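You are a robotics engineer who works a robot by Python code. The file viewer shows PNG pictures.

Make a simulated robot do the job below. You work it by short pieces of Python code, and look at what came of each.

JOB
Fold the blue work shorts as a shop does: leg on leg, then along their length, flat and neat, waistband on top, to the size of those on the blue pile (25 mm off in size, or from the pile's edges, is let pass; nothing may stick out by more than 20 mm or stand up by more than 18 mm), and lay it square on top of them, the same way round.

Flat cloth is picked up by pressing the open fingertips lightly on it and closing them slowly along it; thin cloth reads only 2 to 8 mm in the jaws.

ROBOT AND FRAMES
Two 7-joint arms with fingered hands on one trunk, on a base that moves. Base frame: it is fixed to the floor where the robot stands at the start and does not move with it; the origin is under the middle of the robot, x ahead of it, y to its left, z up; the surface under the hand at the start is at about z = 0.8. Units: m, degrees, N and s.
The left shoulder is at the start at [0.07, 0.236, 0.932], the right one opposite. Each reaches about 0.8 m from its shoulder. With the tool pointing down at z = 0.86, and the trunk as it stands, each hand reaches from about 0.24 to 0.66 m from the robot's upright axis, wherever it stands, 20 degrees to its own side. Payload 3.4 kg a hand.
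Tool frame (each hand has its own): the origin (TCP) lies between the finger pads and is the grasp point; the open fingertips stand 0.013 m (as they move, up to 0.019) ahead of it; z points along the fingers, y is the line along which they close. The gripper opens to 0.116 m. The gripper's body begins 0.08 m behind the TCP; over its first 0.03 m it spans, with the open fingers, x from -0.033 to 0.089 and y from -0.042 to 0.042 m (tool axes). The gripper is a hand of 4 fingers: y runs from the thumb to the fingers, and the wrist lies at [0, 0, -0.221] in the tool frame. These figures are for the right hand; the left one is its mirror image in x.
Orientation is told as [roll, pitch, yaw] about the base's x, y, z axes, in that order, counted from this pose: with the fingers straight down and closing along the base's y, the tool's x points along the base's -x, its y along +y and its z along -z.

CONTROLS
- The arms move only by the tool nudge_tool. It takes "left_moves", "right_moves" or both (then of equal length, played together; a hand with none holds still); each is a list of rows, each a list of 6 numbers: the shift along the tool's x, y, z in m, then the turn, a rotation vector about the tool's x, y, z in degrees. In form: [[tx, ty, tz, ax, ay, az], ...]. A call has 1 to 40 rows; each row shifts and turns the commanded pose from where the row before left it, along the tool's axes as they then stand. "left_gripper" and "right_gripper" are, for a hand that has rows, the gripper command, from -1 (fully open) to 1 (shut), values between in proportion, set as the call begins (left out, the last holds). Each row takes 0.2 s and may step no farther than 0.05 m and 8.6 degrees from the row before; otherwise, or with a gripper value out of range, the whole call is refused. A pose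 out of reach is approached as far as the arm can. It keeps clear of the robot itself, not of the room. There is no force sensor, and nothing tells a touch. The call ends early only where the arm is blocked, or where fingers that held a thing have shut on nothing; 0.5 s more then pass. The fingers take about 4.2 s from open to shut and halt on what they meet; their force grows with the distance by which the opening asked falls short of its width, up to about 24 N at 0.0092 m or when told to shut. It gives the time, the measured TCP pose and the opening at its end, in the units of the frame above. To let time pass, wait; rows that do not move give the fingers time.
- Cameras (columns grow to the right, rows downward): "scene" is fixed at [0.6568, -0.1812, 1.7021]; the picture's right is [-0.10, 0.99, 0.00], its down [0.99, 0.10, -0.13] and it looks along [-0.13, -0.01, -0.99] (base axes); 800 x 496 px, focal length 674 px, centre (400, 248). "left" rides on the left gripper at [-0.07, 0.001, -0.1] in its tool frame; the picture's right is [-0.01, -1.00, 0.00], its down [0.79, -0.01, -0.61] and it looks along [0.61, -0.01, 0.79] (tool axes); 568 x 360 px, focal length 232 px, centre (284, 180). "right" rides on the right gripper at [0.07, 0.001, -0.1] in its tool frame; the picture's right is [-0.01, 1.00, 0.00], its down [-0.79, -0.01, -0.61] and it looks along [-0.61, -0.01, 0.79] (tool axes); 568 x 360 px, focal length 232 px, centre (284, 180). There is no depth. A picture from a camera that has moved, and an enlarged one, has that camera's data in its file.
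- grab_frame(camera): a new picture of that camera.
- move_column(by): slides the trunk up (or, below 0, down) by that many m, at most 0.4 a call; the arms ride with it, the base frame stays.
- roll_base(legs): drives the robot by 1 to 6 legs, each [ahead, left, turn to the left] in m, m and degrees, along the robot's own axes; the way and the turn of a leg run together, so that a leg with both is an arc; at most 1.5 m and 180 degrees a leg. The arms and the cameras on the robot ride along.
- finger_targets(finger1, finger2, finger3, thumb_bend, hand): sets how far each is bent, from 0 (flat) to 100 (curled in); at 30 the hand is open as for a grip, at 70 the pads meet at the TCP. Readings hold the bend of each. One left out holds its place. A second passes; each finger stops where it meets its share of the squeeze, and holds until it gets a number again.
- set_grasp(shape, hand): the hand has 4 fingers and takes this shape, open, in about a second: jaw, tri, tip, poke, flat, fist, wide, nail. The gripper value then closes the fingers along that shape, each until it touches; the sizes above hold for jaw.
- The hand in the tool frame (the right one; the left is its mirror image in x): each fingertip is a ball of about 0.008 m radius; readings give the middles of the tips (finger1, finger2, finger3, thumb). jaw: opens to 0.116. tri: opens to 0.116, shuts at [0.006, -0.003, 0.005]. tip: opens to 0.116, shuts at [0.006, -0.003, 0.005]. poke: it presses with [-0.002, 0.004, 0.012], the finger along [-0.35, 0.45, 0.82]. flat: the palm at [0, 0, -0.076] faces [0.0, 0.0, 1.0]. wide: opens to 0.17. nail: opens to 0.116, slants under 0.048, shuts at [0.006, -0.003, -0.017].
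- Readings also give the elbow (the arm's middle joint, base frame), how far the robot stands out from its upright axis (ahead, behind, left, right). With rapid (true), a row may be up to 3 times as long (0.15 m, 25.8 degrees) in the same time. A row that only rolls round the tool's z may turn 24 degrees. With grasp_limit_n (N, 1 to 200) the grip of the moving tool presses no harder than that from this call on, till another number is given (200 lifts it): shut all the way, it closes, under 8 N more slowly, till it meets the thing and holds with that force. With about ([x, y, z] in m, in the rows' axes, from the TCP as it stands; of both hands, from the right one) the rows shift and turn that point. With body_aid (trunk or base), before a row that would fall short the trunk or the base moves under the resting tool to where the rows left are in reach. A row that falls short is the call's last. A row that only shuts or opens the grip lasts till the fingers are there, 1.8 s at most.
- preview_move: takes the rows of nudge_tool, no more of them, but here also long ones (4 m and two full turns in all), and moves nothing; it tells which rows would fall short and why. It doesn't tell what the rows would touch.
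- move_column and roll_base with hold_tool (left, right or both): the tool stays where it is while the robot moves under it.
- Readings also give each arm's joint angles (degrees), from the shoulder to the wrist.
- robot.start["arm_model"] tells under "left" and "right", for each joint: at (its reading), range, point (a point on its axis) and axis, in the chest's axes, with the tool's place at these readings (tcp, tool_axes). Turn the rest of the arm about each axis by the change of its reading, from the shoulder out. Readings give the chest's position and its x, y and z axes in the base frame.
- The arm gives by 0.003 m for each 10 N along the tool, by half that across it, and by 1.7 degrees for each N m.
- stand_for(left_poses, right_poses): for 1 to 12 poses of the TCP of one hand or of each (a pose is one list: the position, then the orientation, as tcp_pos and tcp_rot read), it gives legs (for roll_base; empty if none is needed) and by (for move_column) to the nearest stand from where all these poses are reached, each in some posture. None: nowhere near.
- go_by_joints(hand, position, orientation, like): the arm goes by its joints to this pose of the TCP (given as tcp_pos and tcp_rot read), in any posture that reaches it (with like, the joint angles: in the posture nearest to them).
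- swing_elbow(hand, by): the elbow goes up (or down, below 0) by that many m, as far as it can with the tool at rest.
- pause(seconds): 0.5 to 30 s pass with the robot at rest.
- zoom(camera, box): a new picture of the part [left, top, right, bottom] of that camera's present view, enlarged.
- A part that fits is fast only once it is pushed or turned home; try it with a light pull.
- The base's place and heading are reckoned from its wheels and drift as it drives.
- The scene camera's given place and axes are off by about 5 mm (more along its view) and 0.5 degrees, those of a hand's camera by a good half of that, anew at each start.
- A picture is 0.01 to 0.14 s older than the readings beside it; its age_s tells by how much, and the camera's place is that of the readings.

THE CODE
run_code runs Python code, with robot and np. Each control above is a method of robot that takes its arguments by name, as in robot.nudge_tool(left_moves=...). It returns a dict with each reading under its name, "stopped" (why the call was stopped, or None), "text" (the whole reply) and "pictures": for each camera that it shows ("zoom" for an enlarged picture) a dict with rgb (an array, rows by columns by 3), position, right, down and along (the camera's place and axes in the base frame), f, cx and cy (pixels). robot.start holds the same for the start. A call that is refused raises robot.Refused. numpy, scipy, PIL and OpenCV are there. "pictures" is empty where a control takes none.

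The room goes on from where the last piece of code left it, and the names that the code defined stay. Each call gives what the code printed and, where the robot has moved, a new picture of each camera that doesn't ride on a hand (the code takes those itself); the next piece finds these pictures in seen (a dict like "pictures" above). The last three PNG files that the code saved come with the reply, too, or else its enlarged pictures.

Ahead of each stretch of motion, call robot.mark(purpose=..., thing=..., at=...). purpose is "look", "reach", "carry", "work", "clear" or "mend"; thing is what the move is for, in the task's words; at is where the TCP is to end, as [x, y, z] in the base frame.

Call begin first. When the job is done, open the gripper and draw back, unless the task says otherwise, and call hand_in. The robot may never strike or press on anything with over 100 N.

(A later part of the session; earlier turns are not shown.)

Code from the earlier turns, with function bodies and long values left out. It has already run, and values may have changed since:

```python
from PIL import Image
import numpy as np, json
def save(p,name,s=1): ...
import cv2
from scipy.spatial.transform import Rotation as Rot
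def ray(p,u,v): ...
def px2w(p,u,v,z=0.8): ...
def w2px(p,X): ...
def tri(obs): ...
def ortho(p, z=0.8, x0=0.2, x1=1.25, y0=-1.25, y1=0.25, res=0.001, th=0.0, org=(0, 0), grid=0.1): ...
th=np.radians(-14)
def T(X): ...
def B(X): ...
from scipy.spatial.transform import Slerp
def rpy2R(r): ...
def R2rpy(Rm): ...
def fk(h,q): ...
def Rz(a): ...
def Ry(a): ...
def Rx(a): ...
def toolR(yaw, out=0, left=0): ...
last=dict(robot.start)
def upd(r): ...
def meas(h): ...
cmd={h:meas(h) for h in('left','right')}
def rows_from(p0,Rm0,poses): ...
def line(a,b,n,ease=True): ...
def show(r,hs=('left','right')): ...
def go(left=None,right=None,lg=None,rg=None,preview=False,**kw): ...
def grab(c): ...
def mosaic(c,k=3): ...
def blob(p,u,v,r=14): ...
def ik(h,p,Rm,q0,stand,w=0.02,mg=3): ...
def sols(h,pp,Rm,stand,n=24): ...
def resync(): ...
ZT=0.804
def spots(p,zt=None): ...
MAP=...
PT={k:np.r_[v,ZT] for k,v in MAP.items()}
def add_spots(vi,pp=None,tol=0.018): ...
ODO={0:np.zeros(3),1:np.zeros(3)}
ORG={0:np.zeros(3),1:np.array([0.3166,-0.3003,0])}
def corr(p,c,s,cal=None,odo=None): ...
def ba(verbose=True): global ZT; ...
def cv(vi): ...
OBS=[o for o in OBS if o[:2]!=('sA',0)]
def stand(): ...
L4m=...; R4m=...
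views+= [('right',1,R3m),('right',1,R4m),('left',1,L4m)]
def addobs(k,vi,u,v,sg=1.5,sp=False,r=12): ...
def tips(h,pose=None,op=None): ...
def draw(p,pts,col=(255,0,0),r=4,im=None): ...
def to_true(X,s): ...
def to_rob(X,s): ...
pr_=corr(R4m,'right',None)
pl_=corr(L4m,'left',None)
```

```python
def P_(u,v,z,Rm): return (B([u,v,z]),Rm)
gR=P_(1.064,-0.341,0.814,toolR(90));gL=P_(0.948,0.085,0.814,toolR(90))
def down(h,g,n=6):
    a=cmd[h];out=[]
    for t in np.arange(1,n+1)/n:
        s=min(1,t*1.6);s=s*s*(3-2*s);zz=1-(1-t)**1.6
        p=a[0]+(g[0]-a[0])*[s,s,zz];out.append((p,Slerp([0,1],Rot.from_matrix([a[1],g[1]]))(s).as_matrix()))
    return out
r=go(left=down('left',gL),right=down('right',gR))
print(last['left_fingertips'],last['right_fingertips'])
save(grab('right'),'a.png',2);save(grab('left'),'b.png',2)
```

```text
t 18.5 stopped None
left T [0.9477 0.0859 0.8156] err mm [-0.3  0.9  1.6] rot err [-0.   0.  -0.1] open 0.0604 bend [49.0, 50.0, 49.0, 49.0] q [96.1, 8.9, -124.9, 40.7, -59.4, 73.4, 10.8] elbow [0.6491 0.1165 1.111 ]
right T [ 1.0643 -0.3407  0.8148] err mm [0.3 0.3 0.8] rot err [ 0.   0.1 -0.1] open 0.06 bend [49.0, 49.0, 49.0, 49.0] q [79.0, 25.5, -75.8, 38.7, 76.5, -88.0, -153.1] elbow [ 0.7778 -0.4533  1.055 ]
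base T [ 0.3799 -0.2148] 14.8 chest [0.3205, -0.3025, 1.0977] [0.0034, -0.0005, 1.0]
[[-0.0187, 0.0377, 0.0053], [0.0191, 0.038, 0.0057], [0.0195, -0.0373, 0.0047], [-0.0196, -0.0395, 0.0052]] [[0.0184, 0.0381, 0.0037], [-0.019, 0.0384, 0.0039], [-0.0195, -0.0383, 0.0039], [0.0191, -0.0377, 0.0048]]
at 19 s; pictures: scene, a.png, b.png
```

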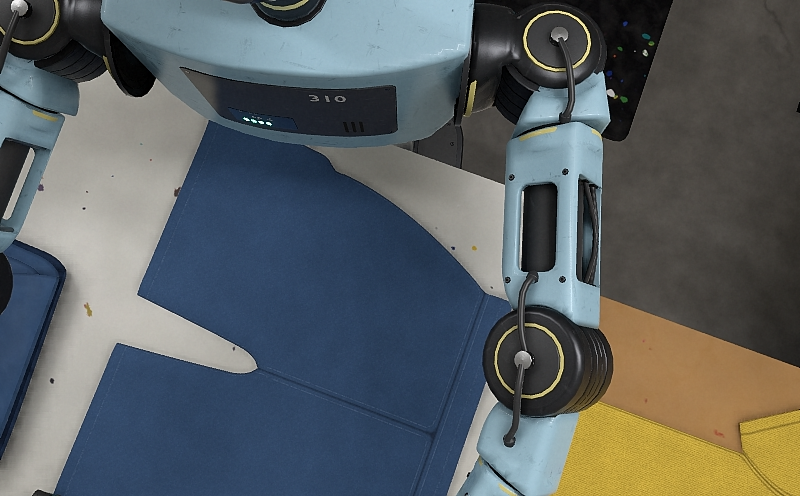

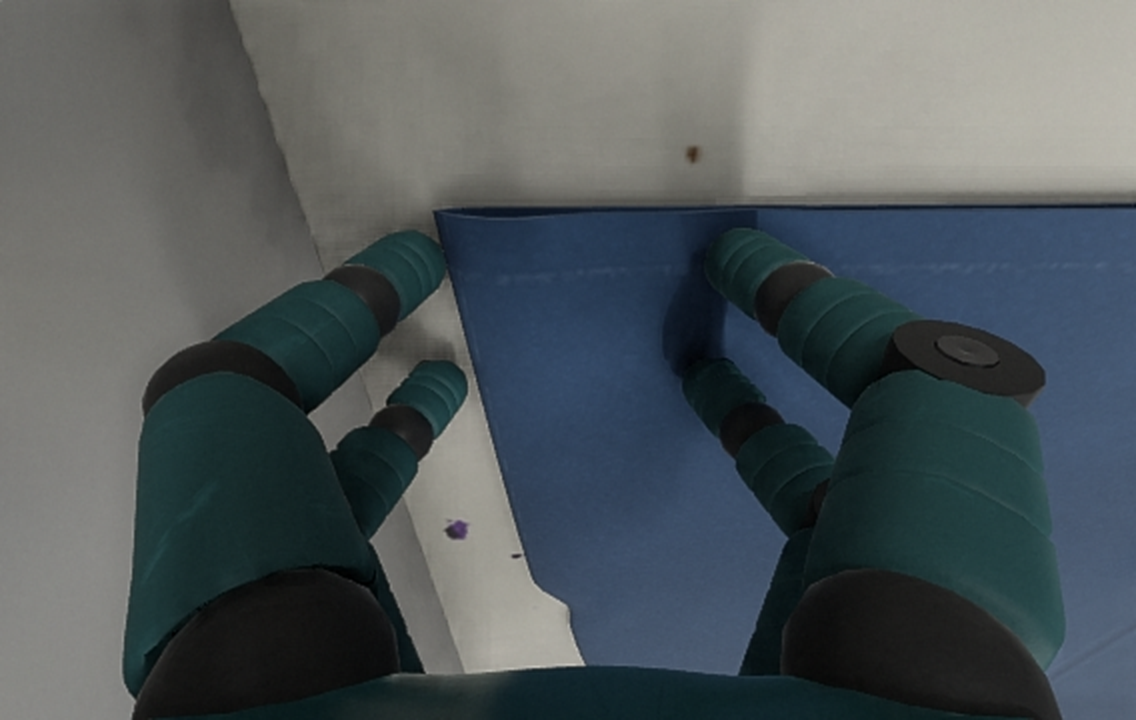

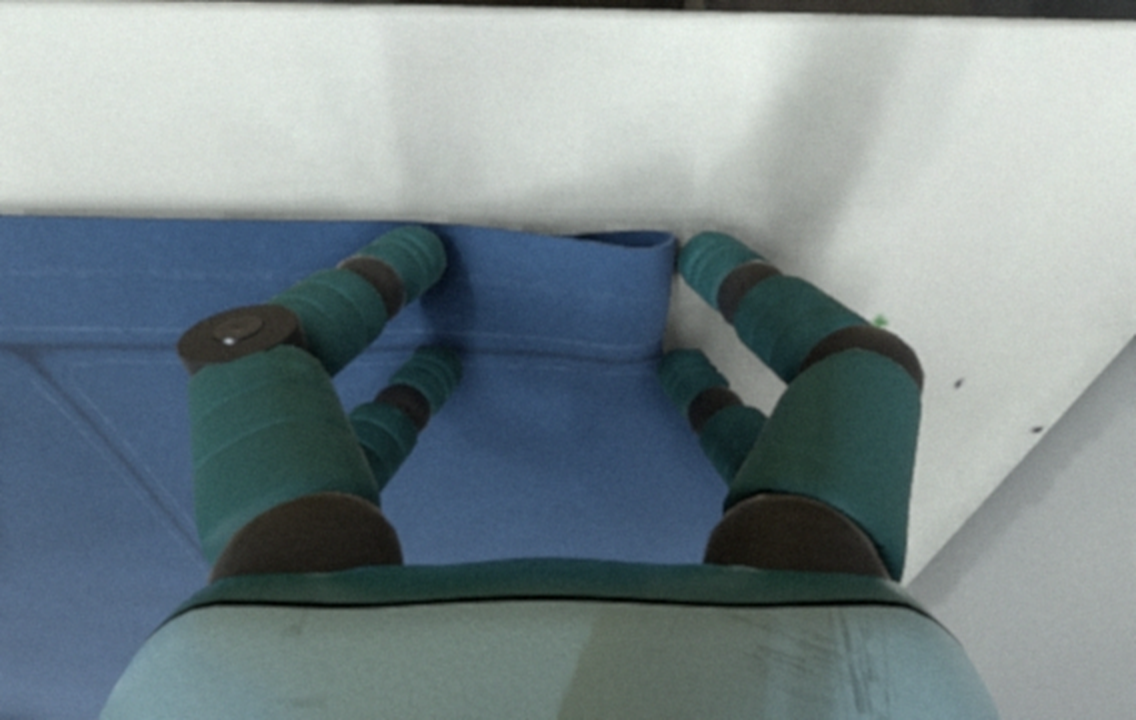

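```python
robot.mark(purpose='reach',thing='pinch the far side seam of the shorts',at=list(map(float,B([1.036,-0.341,0.812]))))
def pinch_path(h,d,z,n=10,hold=3):
    a=cmd[h];p0=a[0].copy();out=[]
    for i in range(1,n+hold+1):
        t=min(1,i/n);p=p0+B(np.r_[d,0])*t;p[2]=p0[2]+(z-p0[2])*min(1,i/2);out.append((p,a[1]))
    return out
r=go(left=pinch_path('left',[-0.027,0],0.8128),right=pinch_path('right',[-0.027,0],0.8122),lg=1,rg=1)
print(last['left_fingertips'],last['right_fingertips'])
save(mosaic('right',2),'a.png');save(mosaic('left',2),'b.png')
```

```text
t 21.8 stopped None
left T [0.9201 0.0852 0.8156] err mm [-0.9  0.2  2.8] rot err [-0.1 -0.1 -0.1] open 0.0 bend [68.0, 69.0, 70.0, 70.0] q [100.9, 16.0, -126.3, 56.7, -61.4, 69.2, 17.5] elbow [0.6351 0.148  1.132 ]
right T [ 1.0357 -0.3399  0.8154] err mm [-1.3  1.1  3.2] rot err [-0.1  0.  -0.1] open 0.0 bend [68.0, 70.0, 69.0, 70.0] q [76.4, 33.7, -75.2, 55.7, 76.6, -89.4, -144.7] elbow [ 0.77   -0.4923  1.047 ]
base T [ 0.3798 -0.2148] 14.8 chest [0.3187, -0.3021, 1.0976] [0.0018, 0.0, 1.0]
[[-0.019, 0.011, 0.0054], [0.0185, 0.01, 0.0036], [0.0194, -0.0083, 0.0053], [-0.0184, -0.0049, 0.0049]] [[0.0187, 0.0108, 0.0042], [-0.019, 0.0083, 0.0047], [-0.0184, -0.0094, 0.0049], [0.0181, -0.0051, 0.0054]]
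at 22 s; pictures: scene, a.png, b.png
```

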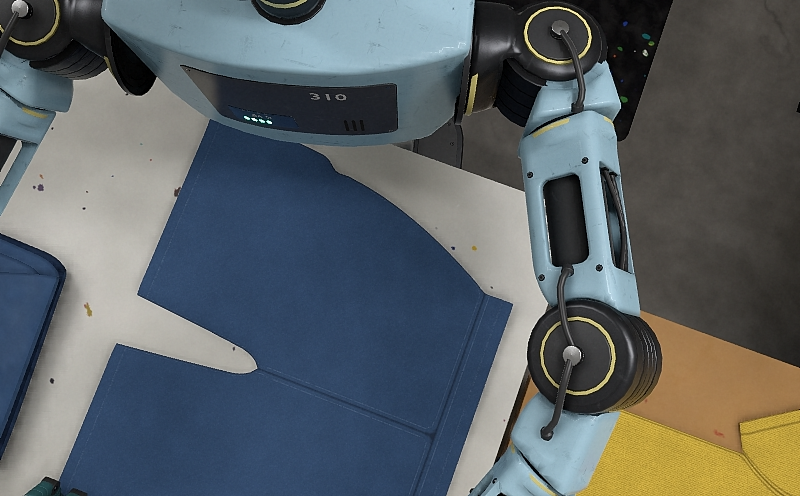

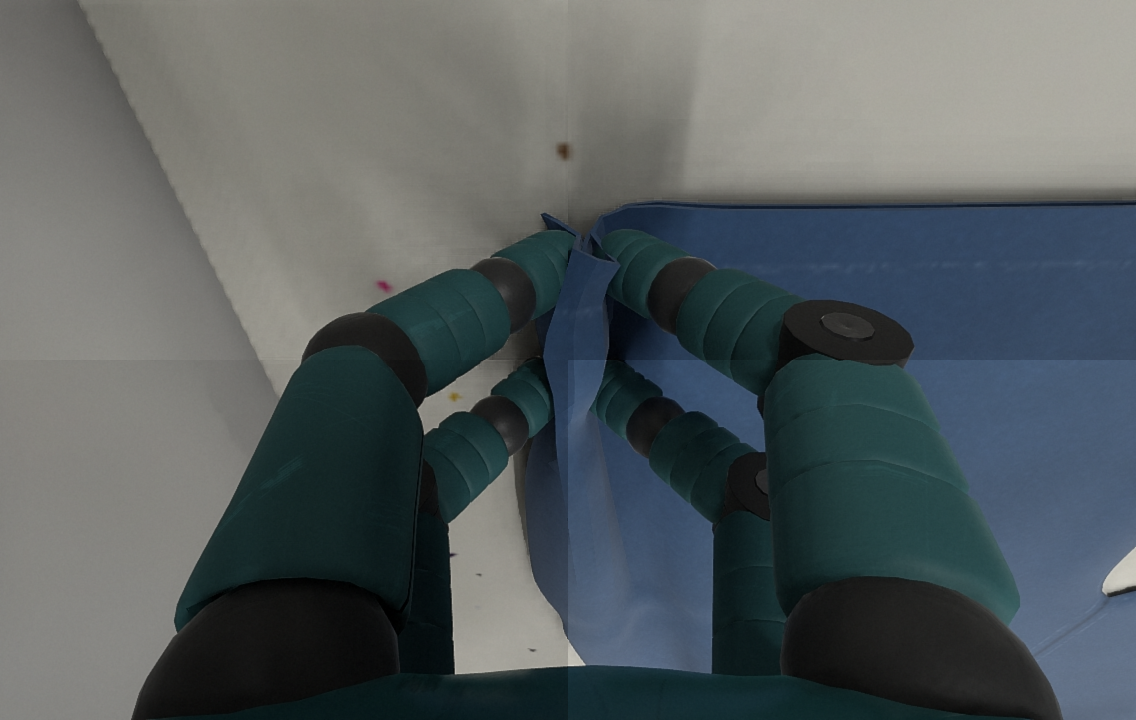

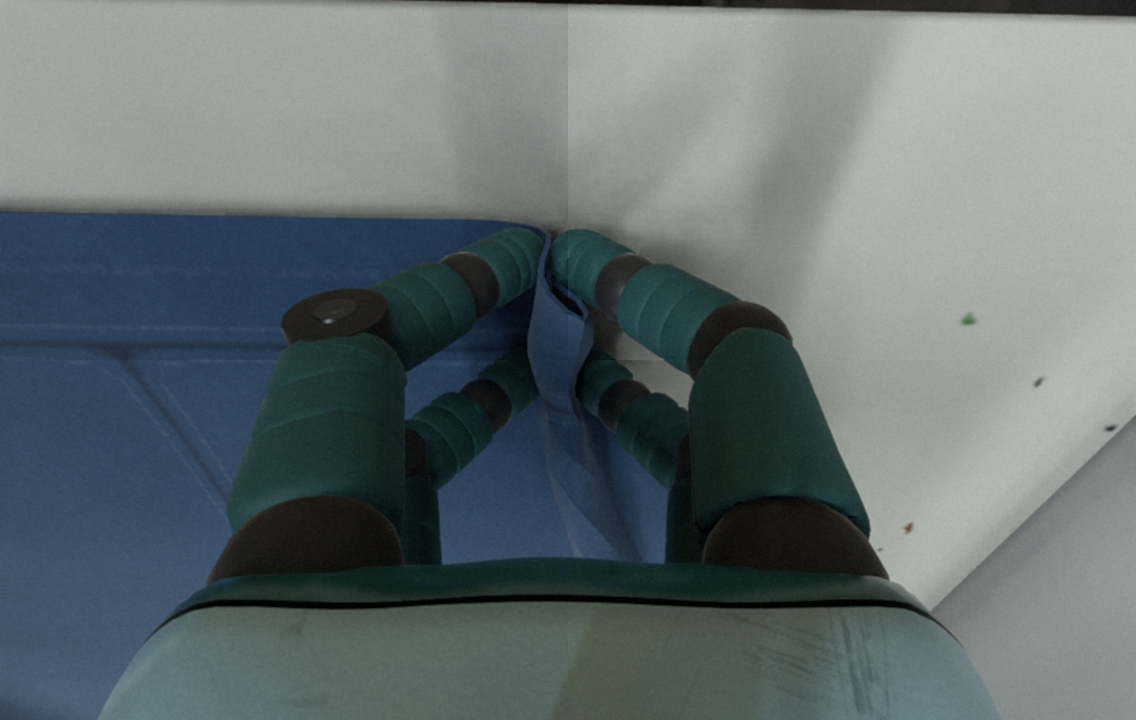

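```python
save(robot.zoom(camera='right',box=[225,85,345,215])['pictures']['zoom'],'a.png',1.6)
save(robot.zoom(camera='left',box=[225,95,345,225])['pictures']['zoom'],'b.png',1.6)
# fold path (robot-frame table coordinates): fold line u
uF={'right':0.7795,'left':0.782}
S_={h:T(meas(h)[0]) for h in cmd};print(S_)
def foldpose(h,s,zend=0.835,tilt=45):
    u0,v0,z0=S_[h];W=u0-uF[h]-0.008
    uend=uF[h]-W+0.004
    u=u0+(uend-u0)*s
    x=2*s-1;tri_=1-np.sqrt(x*x+0.03);tri_=(tri_-(1-np.sqrt(1.03)))
    z=z0+(zend-z0)*s+0.97*W*tri_
    return P_(u,v0+(0.003 if h=='right' else -0.003)*np.sin(np.pi*s),z,toolR(90,tilt*min(1,s/0.6)))
def chain(h,poses,st_,q0):
    q=np.array(q0,float)
    for p,Rm in poses:
        q,e,el=ik(h,p,Rm,q,st_,w=0.05);print('  ',h,T(p).round(3),q.round(0),round(e,1),el.round(2))
    return q
s0=stand();qq={}
for h in cmd: qq[h]=chain(h,[foldpose(h,s) for s in (0.1,0.2,0.3,0.4,0.5)],s0,last[h+'_joint angles'])
for h in cmd: chain(h,[foldpose(h,s) for s in (0.5,0.7,0.85,1)],(0.08,-0.17,0,1.098),qq[h])
```

```text
{'left': array([0.9201, 0.0852, 0.8156]), 'right': array([ 1.0357, -0.3399,  0.8154])}
   left [0.894 0.084 0.842] [ 113.   28. -129.   84.  -70.   59.   32.] 0.1 [0.61 0.2  1.17]
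   left [0.867 0.083 0.869] [ 122.   36. -132.  101.  -79.   54.   42.] 0.0 [0.57 0.23 1.2 ]
   left [0.841 0.083 0.894] [ 130.   44. -134.  115.  -90.   51.   52.] 0.0 [0.53 0.25 1.21]
   left [0.814 0.082 0.918] [ 136.   53. -136.  128. -101.   51.   61.] 0.0 [0.49 0.27 1.21]
   left [0.788 0.082 0.932] [ 140.   63. -138.  139. -114.   54.   68.] 0.0 [0.45 0.29 1.19]
   right [ 0.986 -0.339  0.865] [  76.   52.  -72.   92.   75.  -92. -127.] 0.1 [ 0.75 -0.56  1.06]
   right [ 0.936 -0.338  0.913] [  78.   61.  -70.  113.   74.  -95. -116.] 0.0 [ 0.73 -0.6   1.07]
   right [ 0.886 -0.338  0.961] [  82.   66.  -66.  130.   75.  -99. -106.] 0.0 [ 0.71 -0.62  1.09]
   right [ 0.836 -0.337  1.004] [  88.   68.  -61.  141.   80. -105.  -98.] 5.0 [ 0.71 -0.62  1.1 ]
   right [ 0.786 -0.337  1.028] [ 105.   60.  -68.  141.   91. -112.  -88.] 40.9 [ 0.73 -0.6   1.14]
   left [0.788 0.082 0.932] [ 114.   37. -126.   77.  -93.   45.   45.] 0.2 [0.39 0.21 1.17]
   left [0.735 0.083 0.902] [ 114.   50. -126.  100. -123.   44.   69.] 0.1 [0.35 0.26 1.16]
   left [0.696 0.084 0.869] [ 111.   55. -127.  110. -134.   46.   78.] 0.0 [0.33 0.28 1.14]
   left [0.656 0.085 0.835] [ 107.   60. -129.  117. -145.   48.   85.] 0.0 [0.32 0.29 1.12]
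   right [ 0.786 -0.337  1.028] [  99.   30.  -82.   72.   68.  -75. -137.] 0.1 [ 0.41 -0.52  1.13]
   right [ 0.685 -0.338  0.969] [  91.   49.  -85.  112.   51.  -75. -113.] 0.1 [ 0.37 -0.59  1.1 ]
   right [ 0.61  -0.339  0.903] [  84.   57.  -90.  130.   39.  -76. -101.] 0.0 [ 0.34 -0.62  1.07]
   right [ 0.535 -0.34   0.835] [ 74.  61. -99. 141.  21. -79. -90.] 1.9 [ 0.31 -0.63  1.05]
at 22 s; pictures: a.png, b.png
```

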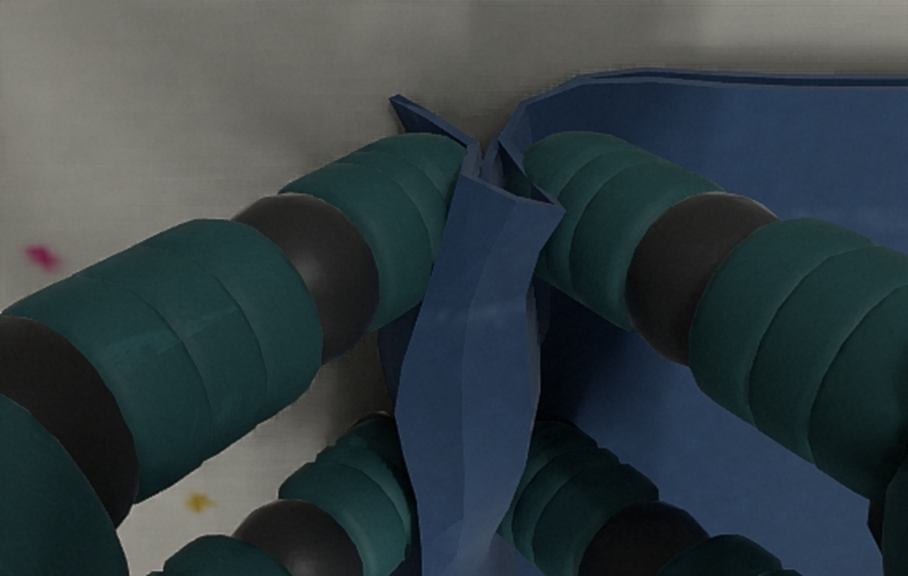

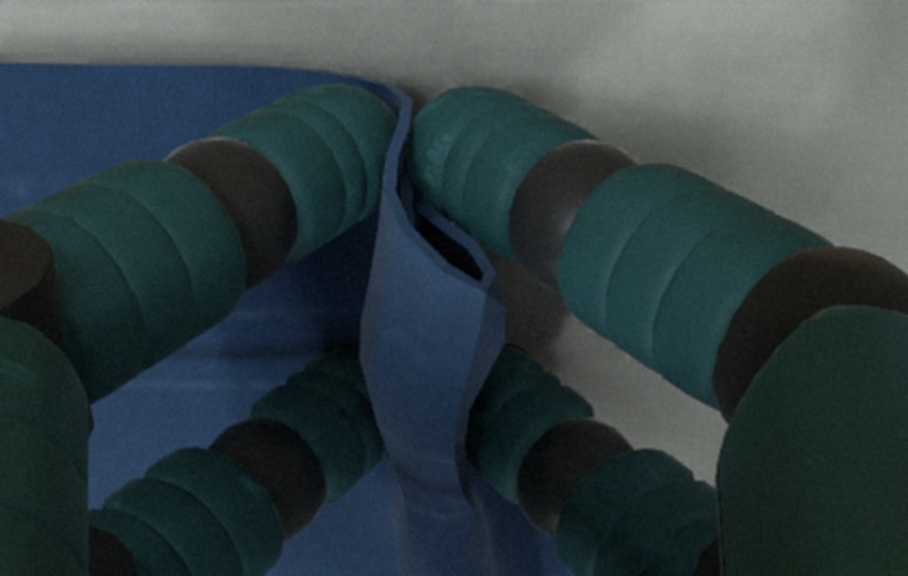

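```python
def foldpose(h,s,zend=0.838):
    u0,v0,z0=S_[h];W=u0-uF[h]-0.008
    uend=uF[h]-W
    u=u0+(uend-u0)*s
    x=2*s-1;tri_=np.sqrt(1.03)-np.sqrt(x*x+0.03)
    z=z0+(zend-z0)*s+(0.99 if h=='right' else 0.93)*W*tri_
    tilt=np.interp(s,[0,0.42,0.75,1],[0,24,45,45] if h=='right' else [0,32,45,45])
    return P_(u,v0+(0.003 if h=='right' else -0.003)*np.sin(np.pi*s),z,toolR(90,tilt))
ss=np.arange(1,15)/14;ss=0.42*(0.5*ss+0.5*(3*ss**2-2*ss**3))
pl=[foldpose('left',s) for s in ss];pr=[foldpose('right',s) for s in ss]
for h in cmd:
    q=chain(h,[foldpose(h,s) for s in (0.2,0.42)],s0,last[h+'_joint angles'])
    chain(h,[foldpose(h,s) for s in (0.42,0.7,0.85,1)],(0.135,-0.17,-5,1.098),q)
rr=go(left=pl,right=pr,preview=True)
if 'every row' in rr['text']:
    robot.mark(purpose='work',thing='fold the far leg of the shorts onto the near leg',at=list(map(float,foldpose('right',1)[0])))
    r=go(left=pl,right=pr)
    save(grab('right'),'a.png',2);save(grab('left'),'b.png',2)
```

```text
left [0.866 0.083 0.867] [ 120.   37. -130.  102.  -81.   55.   43.] 0.1 [0.57 0.23 1.19]
   left [0.807 0.082 0.919] [ 131.   58. -130.  131. -107.   55.   62.] 0.1 [0.48 0.28 1.19]
   left [0.807 0.082 0.919] [ 120.   50. -128.   90.  -95.   51.   47.] 0.1 [0.44 0.24 1.17]
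   left [0.732 0.083 0.901] [ 120.   69. -129.  119. -128.   53.   71.] 0.1 [0.38 0.29 1.14]
   left [0.692 0.084 0.87 ] [ 117.   75. -132.  128. -142.   55.   78.] 0.0 [0.35 0.31 1.12]
   left [0.652 0.085 0.838] [ 113.   81. -135.  135. -153.   56.   83.] 0.0 [0.33 0.32 1.1 ]
   right [ 0.935 -0.338  0.916] [  79.   59.  -69.  110.   77.  -97. -118.] 0.1 [ 0.74 -0.59  1.07]
   right [ 0.824 -0.337  1.016] [  90.   67.  -59.  139.   88. -108.  -98.] 0.0 [ 0.71 -0.62  1.11]
   right [ 0.824 -0.337  1.016] [  98.   11.  -75.   47.   72.  -85. -151.] 0.3 [ 0.47 -0.46  1.14]
   right [ 0.683 -0.338  0.973] [  84.   45.  -75.  118.   52.  -84. -114.] 0.1 [ 0.4  -0.6   1.08]
   right [ 0.607 -0.339  0.907] [  75.   54.  -82.  138.   36.  -84. -101.] 0.0 [ 0.36 -0.63  1.05]
   right [ 0.531 -0.34   0.838] [ 65.  50. -93. 141.  20. -90. -92.] 29.9 [ 0.36 -0.62  1.01]
every row is in reach
left fingertips at the last pose, as now bent (base frame): [[0.801, -0.094, 0.909], [0.793, -0.131, 0.91], [0.808, -0.135, 0.919], [0.815, -0.098, 0.917]]
right fingertips at the last pose, as now bent (base frame): [[0.705, -0.543, 1.008], [0.716, -0.507, 1.009], [0.733, -0.511, 1.015], [0.72, -0.546, 1.014]]
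t 25.2 stopped None
left T [0.8065 0.0829 0.9192] err mm [-1.   0.6 -0.1] rot err [-0.2 -0.   0. ] open 0.0 bend [68.0, 69.0, 70.0, 70.0] q [124.9, 60.1, -125.2, 128.7, -107.2, 56.9, 58.9] elbow [0.4656 0.282  1.173 ]
right T [ 0.8239 -0.3371  1.0162] err mm [ 0.1 -0.1 -0.1] rot err [ 0.2 -0.  -0.1] open 0.0 bend [68.0, 70.0, 69.0, 70.0] q [89.9, 64.7, -61.8, 136.1, 85.7, -107.1, -98.3] elbow [ 0.7022 -0.6216  1.11  ]
base T [ 0.3799 -0.2148] 14.8 chest [0.3193, -0.3022, 1.097] [0.0024, -0.0002, 1.0]
at 26 s; pictures: scene, a.png, b.png
```

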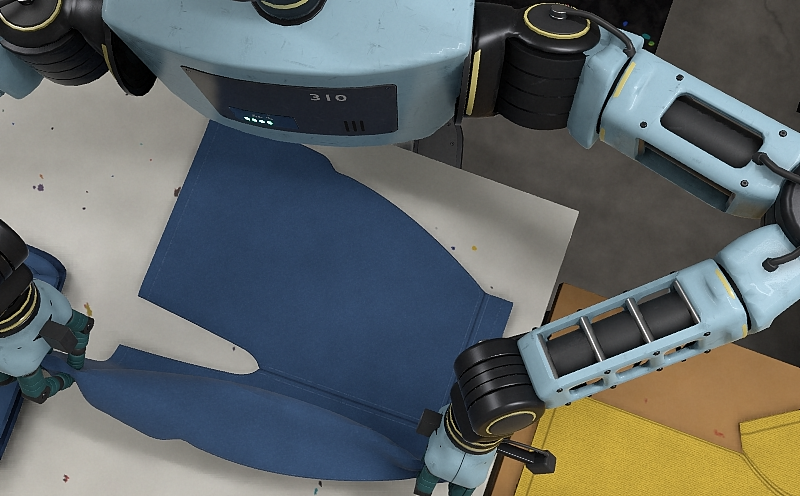

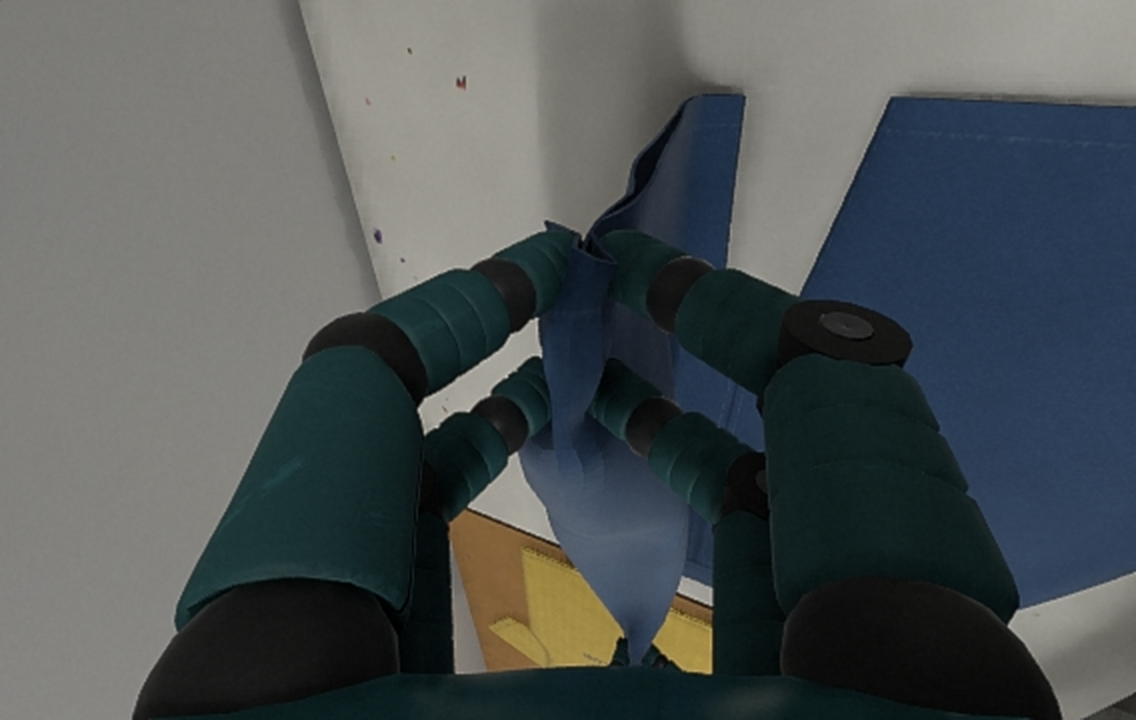

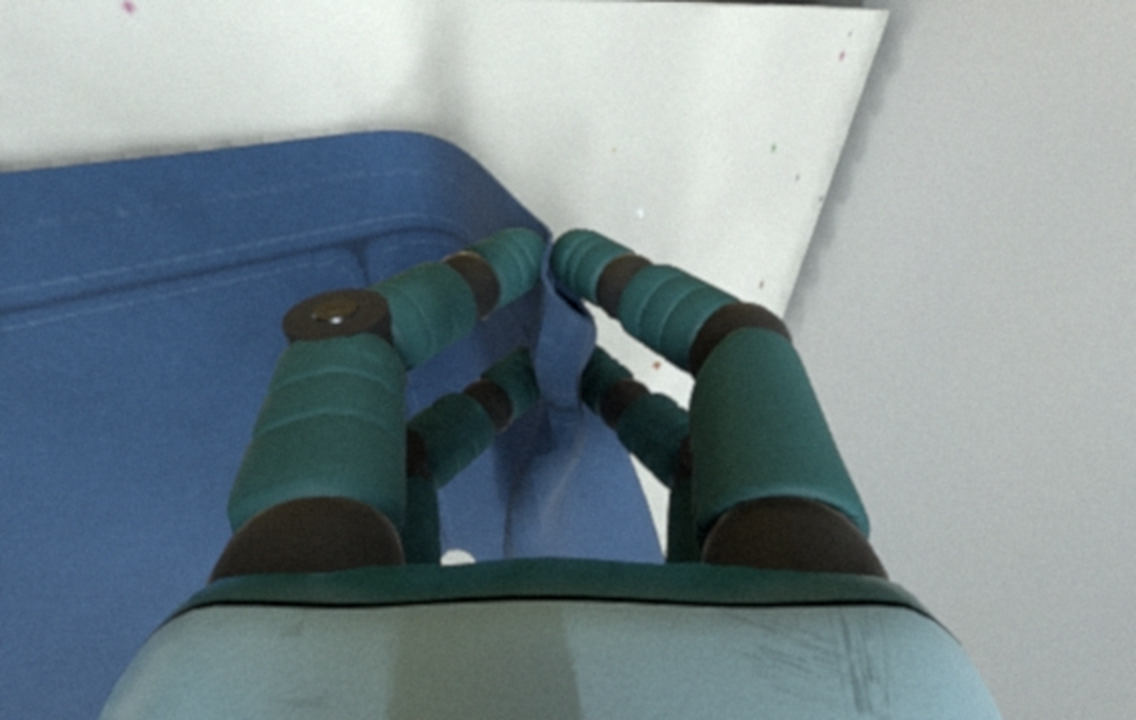

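```python
def leg_to(u,v,hd):
    s=stand();d=np.array([u-s[0],v-s[1],0]);dth=hd-s[2]
    l=Rz(-(s[2]+dth/2))@d
    k=1/np.sinc(np.radians(dth)/2/np.pi)
    return [float(l[0]*k),float(l[1]*k),float(dth)]
s=stand()
r=upd(robot.roll_base(legs=[leg_to(s[0]-0.045,s[1],s[2])]));resync();show(r)
lg_=leg_to(0.095,-0.18,-5);print(lg_)
for h in cmd: chain(h,[cmd[h]],(0.095,-0.18,-5,1.098),last[h+'_joint angles'])
r=upd(robot.roll_base(legs=[lg_],hold_tool='both'));show(r);print(r['text'][:300])
save(grab('right'),'a.png',2);save(grab('left'),'b.png',2)
```

```text
t 27.2 stopped None
left T [0.7616 0.0834 0.9187] err mm [0. 0. 0.] rot err [-0. -0.  0.] open 0.0 bend [68.0, 69.0, 70.0, 70.0] q [124.8, 60.1, -125.2, 128.5, -107.0, 56.9, 58.7] elbow [0.4203 0.282  1.173 ]
right T [ 0.7791 -0.3362  1.0157] err mm [0. 0. 0.] rot err [ 0.  0. -0.] open 0.0 bend [68.0, 70.0, 69.0, 70.0] q [89.9, 64.4, -61.8, 135.9, 85.7, -107.1, -98.3] elbow [ 0.6576 -0.6203  1.11  ]
base T [ 0.3365 -0.2134] 14.5 chest [0.2755, -0.2914, 1.097] [0.0031, -0.0002, 1.0]
[-0.23908350087411046, 0.053569919774283305, -19.5]
   left [0.762 0.083 0.919] [ 117.   53. -124.   91.  -97.   54.   46.] 0.1 [0.39 0.24 1.16]
   right [ 0.779 -0.336  1.016] [  98.   11.  -75.   48.   72.  -86. -149.] 0.3 [ 0.43 -0.47  1.14]
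t 33.3 stopped None
left T [0.7561 0.0883 0.9198] err mm [-5.6  4.9  1.1] rot err [-0.2 -0.1  0.5] open 0.0 bend [68.0, 69.0, 70.0, 70.0] q [116.8, 53.8, -123.6, 90.6, -97.2, 53.3, 45.4] elbow [0.3613 0.2375 1.165 ]
right T [ 0.7764 -0.3305  1.0168] err mm [-2.7  5.7  1.1] rot err [0.  0.  0.5] open 0.0 bend [68.0, 70.0, 69.0, 70.0] q [95.8, 9.6, -70.9, 47.7, 67.4, -87.5, -149.2] elbow [ 0.4108 -0.4654  1.134 ]
base T [ 0.0863 -0.1895] -4.699999999999999 chest [0.058, -0.2056, 1.0988] [0.0146, -0.0039, 0.9999]
clock: 33.3
left_tcp_pos: [0.755, -0.0972, 0.9198]
left_tcp_rot: [-32.0, 0.4, 76.6]
left_opening: 0.0
left_shape: jaw
left_bend: [68.0, 69.0, 70.0, 70.0]
left_fingertips: [[-0.019, 0.011, 0.0054], [0.0195, 0.0092, 0.0041], [0.0194, -0.0083, 0.0053], [-0.0184, -0.0049, 0.0049]]
left_joint angles: [11
at 34 s; pictures: scene, a.png, b.png
```

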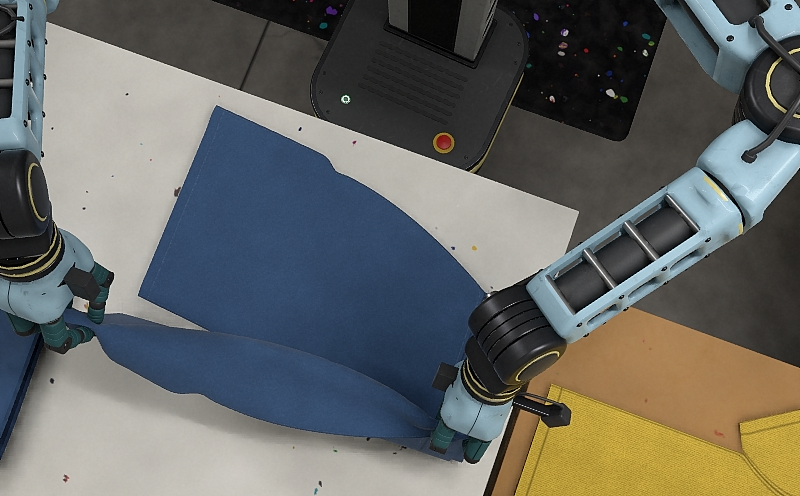

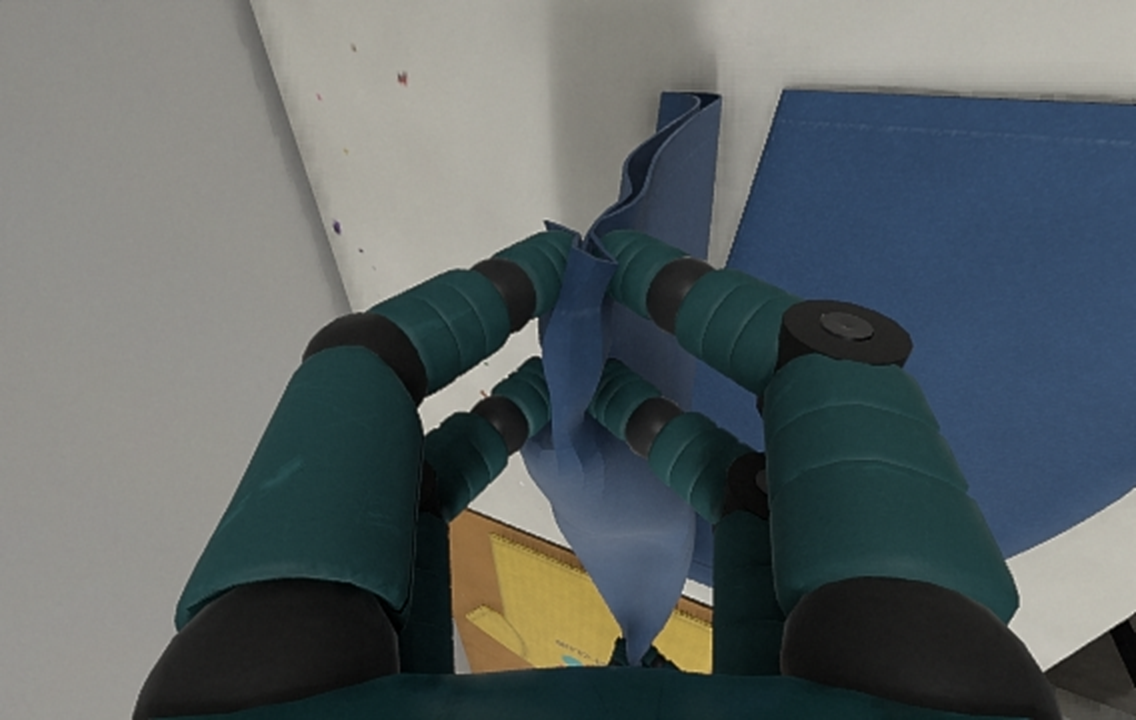

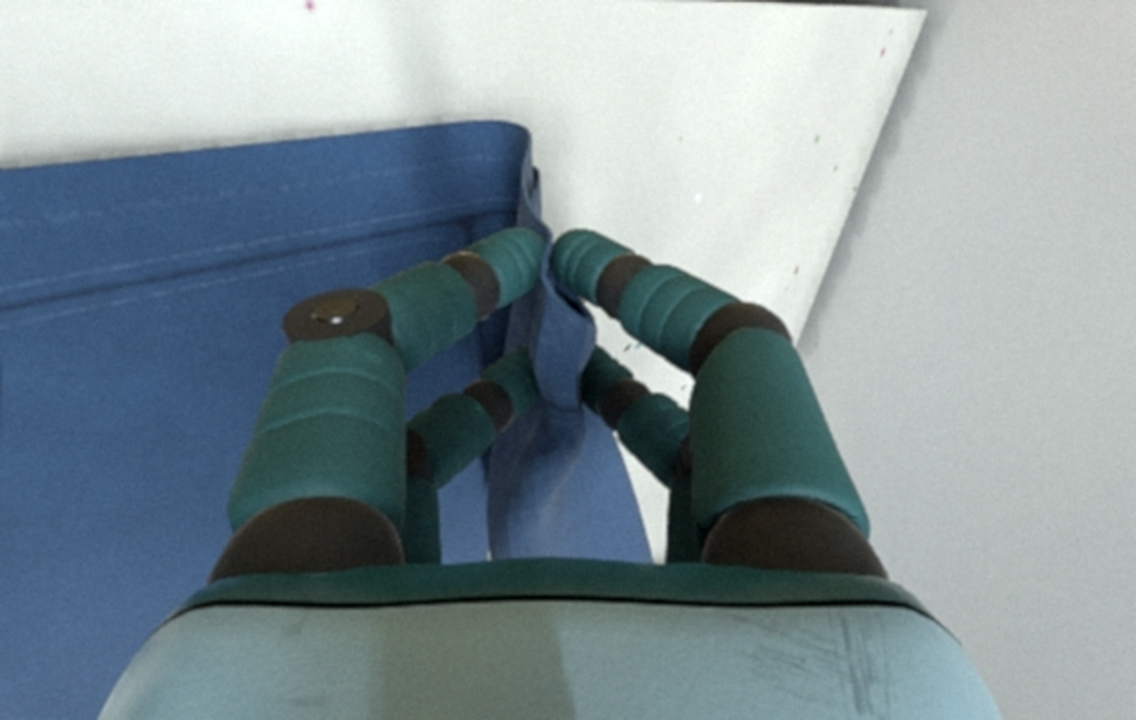

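```python
resync()
R5m=mosaic('right',2);L5m=mosaic('left',2);S1=mosaic('scene',2)
save(robot.zoom(camera='right',box=[250,30,410,150])['pictures']['zoom'],'a.png',2)
save(robot.zoom(camera='left',box=[200,50,340,190])['pictures']['zoom'],'b.png',2)
save(S1,'c.png')
```

```text
at 34 s; pictures: a.png, b.png, c.png
```

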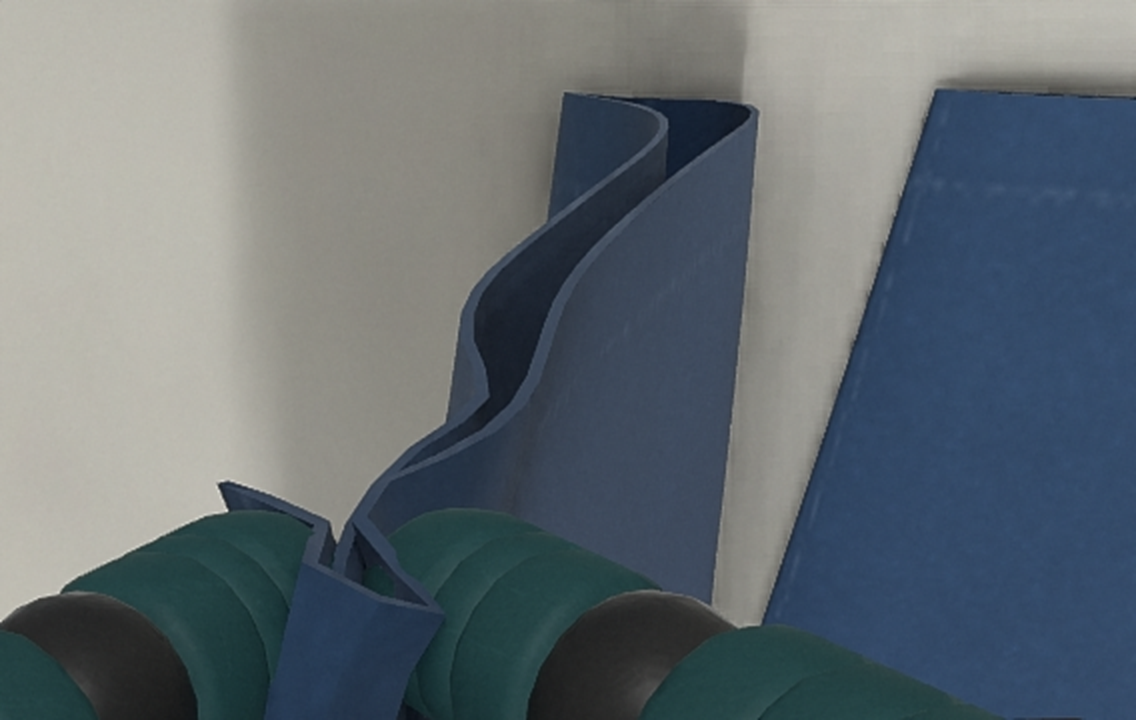

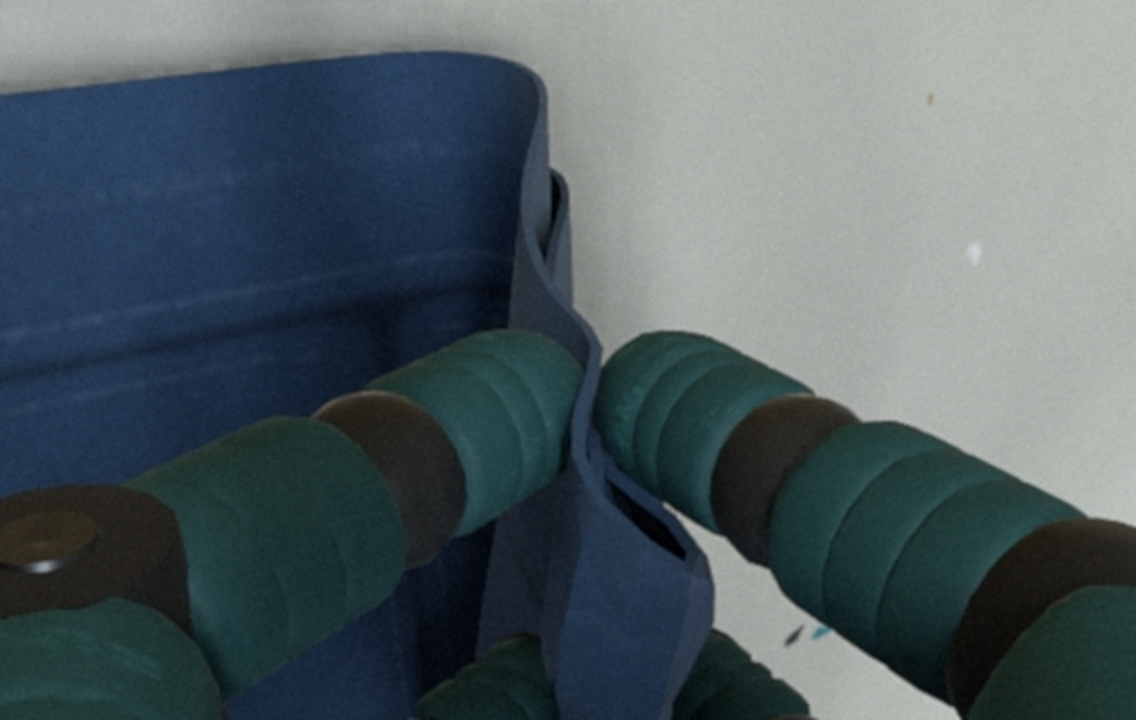

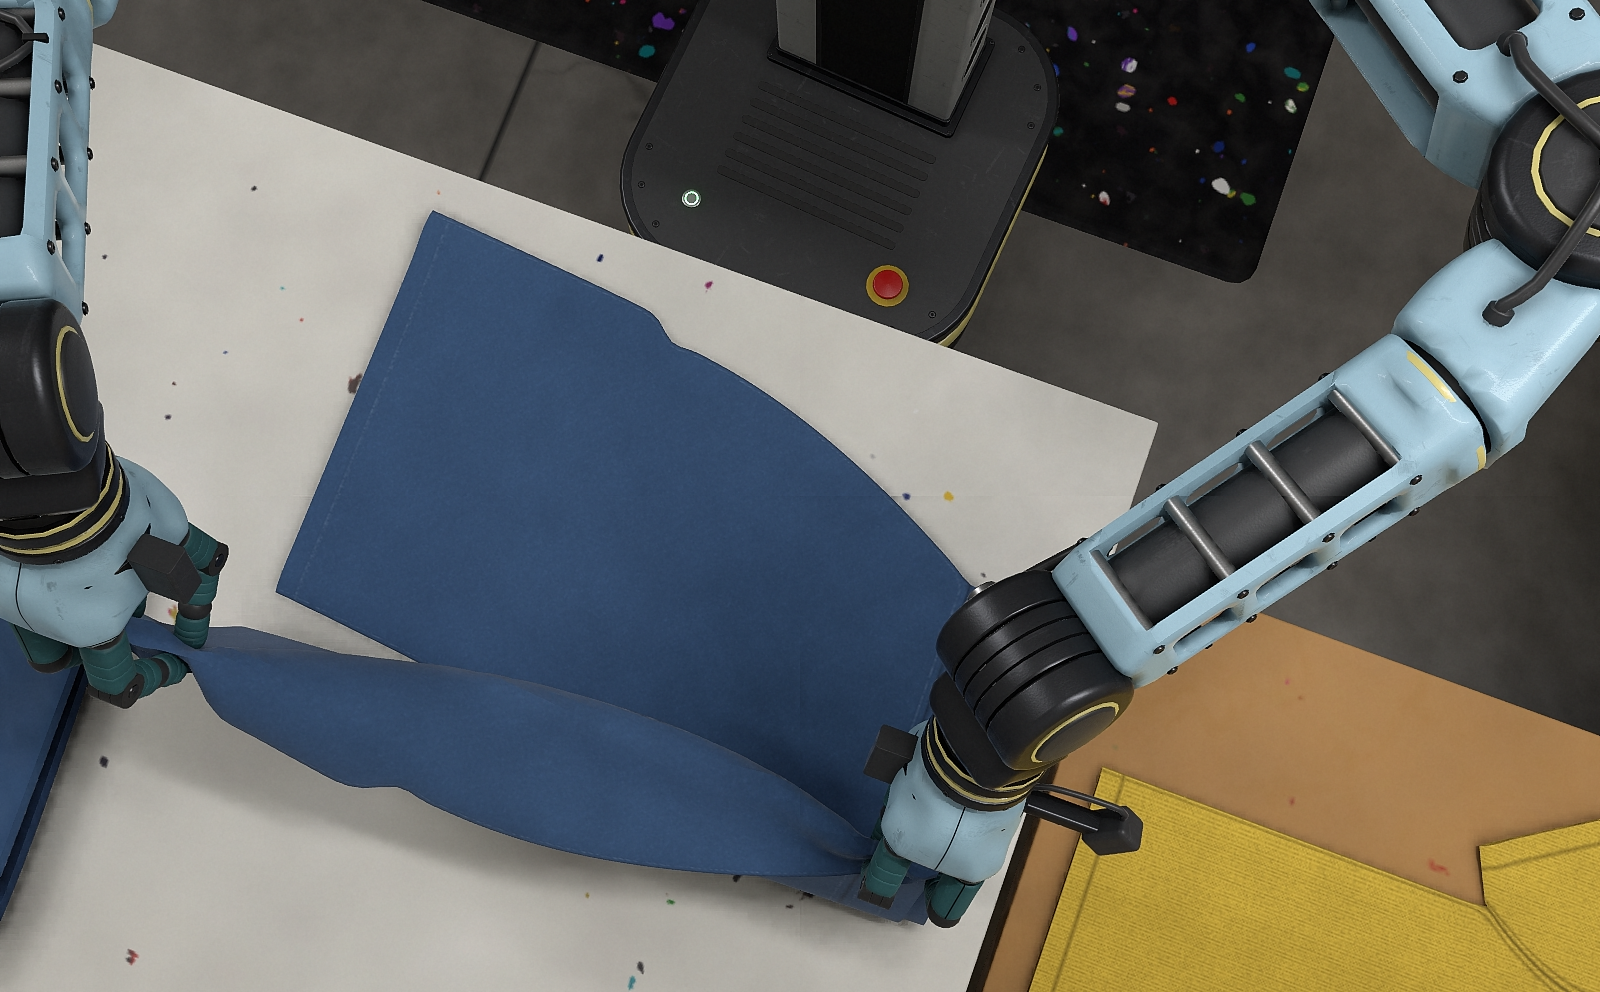

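```python
def new_scene(p):
    views.append(('scene',0,p));vi=len(views)-1
    o=spots(cv(vi),ZT);n=0
    for u,v,a,b in o:
        d={k:np.linalg.norm(PT[k][:2]-[a,b]) for k in MAP};k=min(d,key=d.get)
        if d[k]>0.006:
            k='n%d'%len(MAP);MAP[k]=(a,b);PT[k]=np.array([a,b,ZT]);n+=1
        elif any(oo[0]==k and views[oo[1]][0]=='scene' for oo in OBS): continue
        OBS.append((k,vi,u,v,0.7))
    return n
def new_stand():
    s=max(ODO)+1;b=last['robot x, y, heading'];ORG[s]=np.array([b[0],b[1],0.]);ODO[s]=ODO[s-1].copy();return s
def new_view(c,p,s,tol=0.014):
    views.append((c,s,p));vi=len(views)-1;o=spots(cv(vi),ZT);res=[]
    for u,v,a,b in o:
        d={k:np.linalg.norm(PT[k][:2]-[a,b]) for k in MAP};ks=sorted(d,key=d.get)
        if d[ks[0]]<tol and d[ks[1]]>1.6*d[ks[0]]: OBS.append((ks[0],vi,u,v,0.8));res.append((ks[0],((PT[ks[0]][:2]-[a,b])*1000).round(1)))
    print(c,len(o),res);return vi
print(new_scene(S1))
SN=new_stand()
new_view('right',R5m,SN);new_view('left',L5m,SN)
ba(False)
for k in ['hemNO','wbN','crotch','wbc']: print(k,T(to_rob(B(PT[k]),SN)))
print([ (h,T(to_true(meas(h)[0],SN))) for h in cmd], T(to_true(B(S_['right']),1)),T(to_true(B(S_['left']),1)))
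```

```text
6
right 6 [('sR', array([-3.4, -6.4])), ('n31', array([-2.8, -6.4]))]
left 10 [('sY', array([ 2.3, -6.7])), ('sX', array([ 1.5, -6.4])), ('sW', array([ 1.6, -6.9])), ('sV', array([ 1.4, -6.2])), ('sU', array([ 0.6, -6.6]))]
ZT 0.7975 +- 0.0022 rms 0.5
scene [ 4.1  0.6 -8.2] [ 0.3  -0.23  0.28]
right [-2.1 -0.5  8.6] [ 0.34  0.27 -0.05]
left [ 0.   1.1 -4. ] [ 0.07  0.27 -0.17]
odo 1 [ 0.1 -1.6] -0.27
odo 2 [-0.   2.2] -0.87
  big ('wbc', 2) [-2.8  0.4]
hemNO [ 0.4669 -0.3652  0.8034]
wbN [0.5823 0.1152 0.8045]
crotch [ 0.7824 -0.1743  0.7994]
wbc [0.7797 0.0741 0.8017]
[('left', array([0.7597, 0.0803, 0.9198])), ('right', array([ 0.7737, -0.3388,  1.0168]))] [ 1.0356 -0.3445  0.8154] [0.922  0.0812 0.8156]
at 34 s; pictures: none, as the robot has not moved
```

```python
def Q_(u,v,z,Rm):
    return (to_rob(B([u,v,z]),SN),Rot.from_rotvec([0,0,-ODO[SN][2]]).as_matrix()@Rm)
def tru(h): return T(to_true(cmd[h][0],SN))
def arc(h,c,end,rmid,t0,t1,n):
    a=tru(h);d0=np.array([a[0]-c[0],a[2]-c[1]]);d1=np.array([end[0]-c[0],end[2]-c[1]])
    a0,a1=np.arctan2(d0[1],d0[0]),np.arctan2(d1[1],d1[0]);r0,r1=np.linalg.norm(d0),np.linalg.norm(d1)
    out=[];ss=np.arange(1,n+1)/n;ss=0.4*ss+0.6*(3*ss**2-2*ss**3)
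    for s in ss:
        an=a0+(a1-a0)*s;rr=r0+(r1-r0)*s+(rmid-(r0+r1)/2)*4*s*(1-s)
        out.append(Q_(c[0]+rr*np.cos(an),a[1]+(end[1]-a[1])*s,c[1]+rr*np.sin(an),toolR(90,t0+(t1-t0)*min(1,s/0.8))))
    return out
pr=arc('right',(0.747,0.803),(0.534,-0.340,0.845),0.213,24,55,18)
pl=arc('left',(0.783,0.803),(0.652,0.0825,0.845),0.130,32,55,18)
for h,pp in(('right',pr),('left',pl)): chain(h,pp[2::3],stand(),last[h+'_joint angles'])
rr=go(left=pl,right=pr,preview=True)
if 'every row' in rr['text']:
    r=go(left=pl,right=pr)
    save(mosaic('right',2),'a.png');save(mosaic('left',2),'b.png');save(mosaic('scene',2),'c.png')
```

```text
right [ 0.741 -0.331  1.017] [  93.   19.  -71.   70.   65.  -88. -139.] 0.0 [ 0.41 -0.52  1.11]
   right [ 0.685 -0.332  1.006] [  88.   31.  -71.   97.   60.  -88. -125.] 0.0 [ 0.39 -0.57  1.09]
   right [ 0.625 -0.333  0.976] [  82.   42.  -73.  121.   49.  -87. -112.] 0.0 [ 0.36 -0.61  1.07]
   right [ 0.577 -0.334  0.929] [  73.   48.  -80.  136.   29.  -86. -100.] 0.0 [ 0.33 -0.63  1.04]
   right [ 0.548 -0.335  0.879] [ 66.  51. -89. 140.  11. -85. -94.] 0.0 [ 0.31 -0.64  1.01]
   right [ 0.537 -0.335  0.845] [ 62.  51. -93. 139.   3. -84. -91.] 0.0 [ 0.31 -0.64  1.  ]
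   left [0.742 0.088 0.919] [ 118.   58. -125.   97. -104.   52.   51.] 0.0 [0.36 0.25 1.16]
   left [0.719 0.088 0.913] [ 119.   65. -126.  108. -117.   51.   60.] 0.0 [0.34 0.27 1.15]
   left [0.693 0.088 0.9  ] [ 117.   72. -127.  118. -133.   51.   70.] 0.0 [0.31 0.28 1.13]
   left [0.67  0.089 0.88 ] [ 112.   78. -129.  125. -152.   50.   81.] 0.1 [0.29 0.29 1.11]
   left [0.656 0.089 0.86 ] [  90.   81. -110.  127. -161.   51.   83.] 3.0 [0.28 0.3  1.08]
   left [0.648 0.089 0.845] [  47.   81.  -68.  127. -161.   52.   77.] 7.5 [0.27 0.3  1.06]
every row is in reach
left fingertips at the last pose, as now bent (base frame): [[0.652, -0.053, 0.832], [0.643, -0.09, 0.834], [0.654, -0.092, 0.848], [0.661, -0.055, 0.845]]
right fingertips at the last pose, as now bent (base frame): [[0.433, -0.475, 0.831], [0.442, -0.438, 0.833], [0.453, -0.441, 0.847], [0.443, -0.476, 0.843]]
t 39.9 stopped None
left T [0.6485 0.0879 0.8456] err mm [ 0.1 -1.   0.6] rot err [ 0.1  0.3 -0.1] open 0.0 bend [68.0, 70.0, 69.0, 70.0] q [2.7, 67.1, -20.3, 128.0, -164.7, 57.1, 61.4] elbow [0.2287 0.2899 0.983 ]
right T [ 0.5378 -0.3359  0.8437] err mm [ 1.  -0.5 -1.3] rot err [ 0.2 -0.4 -0.1] open 0.0 bend [68.0, 70.0, 69.0, 70.0] q [61.9, 52.2, -94.6, 139.9, 2.0, -83.1, -90.0] elbow [ 0.2928 -0.6371  1.006 ]
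base T [ 0.0863 -0.1895] -4.699999999999999 chest [0.056, -0.2055, 1.099] [0.0127, -0.0038, 0.9999]
at 40 s; pictures: scene, a.png, b.png, c.png
```

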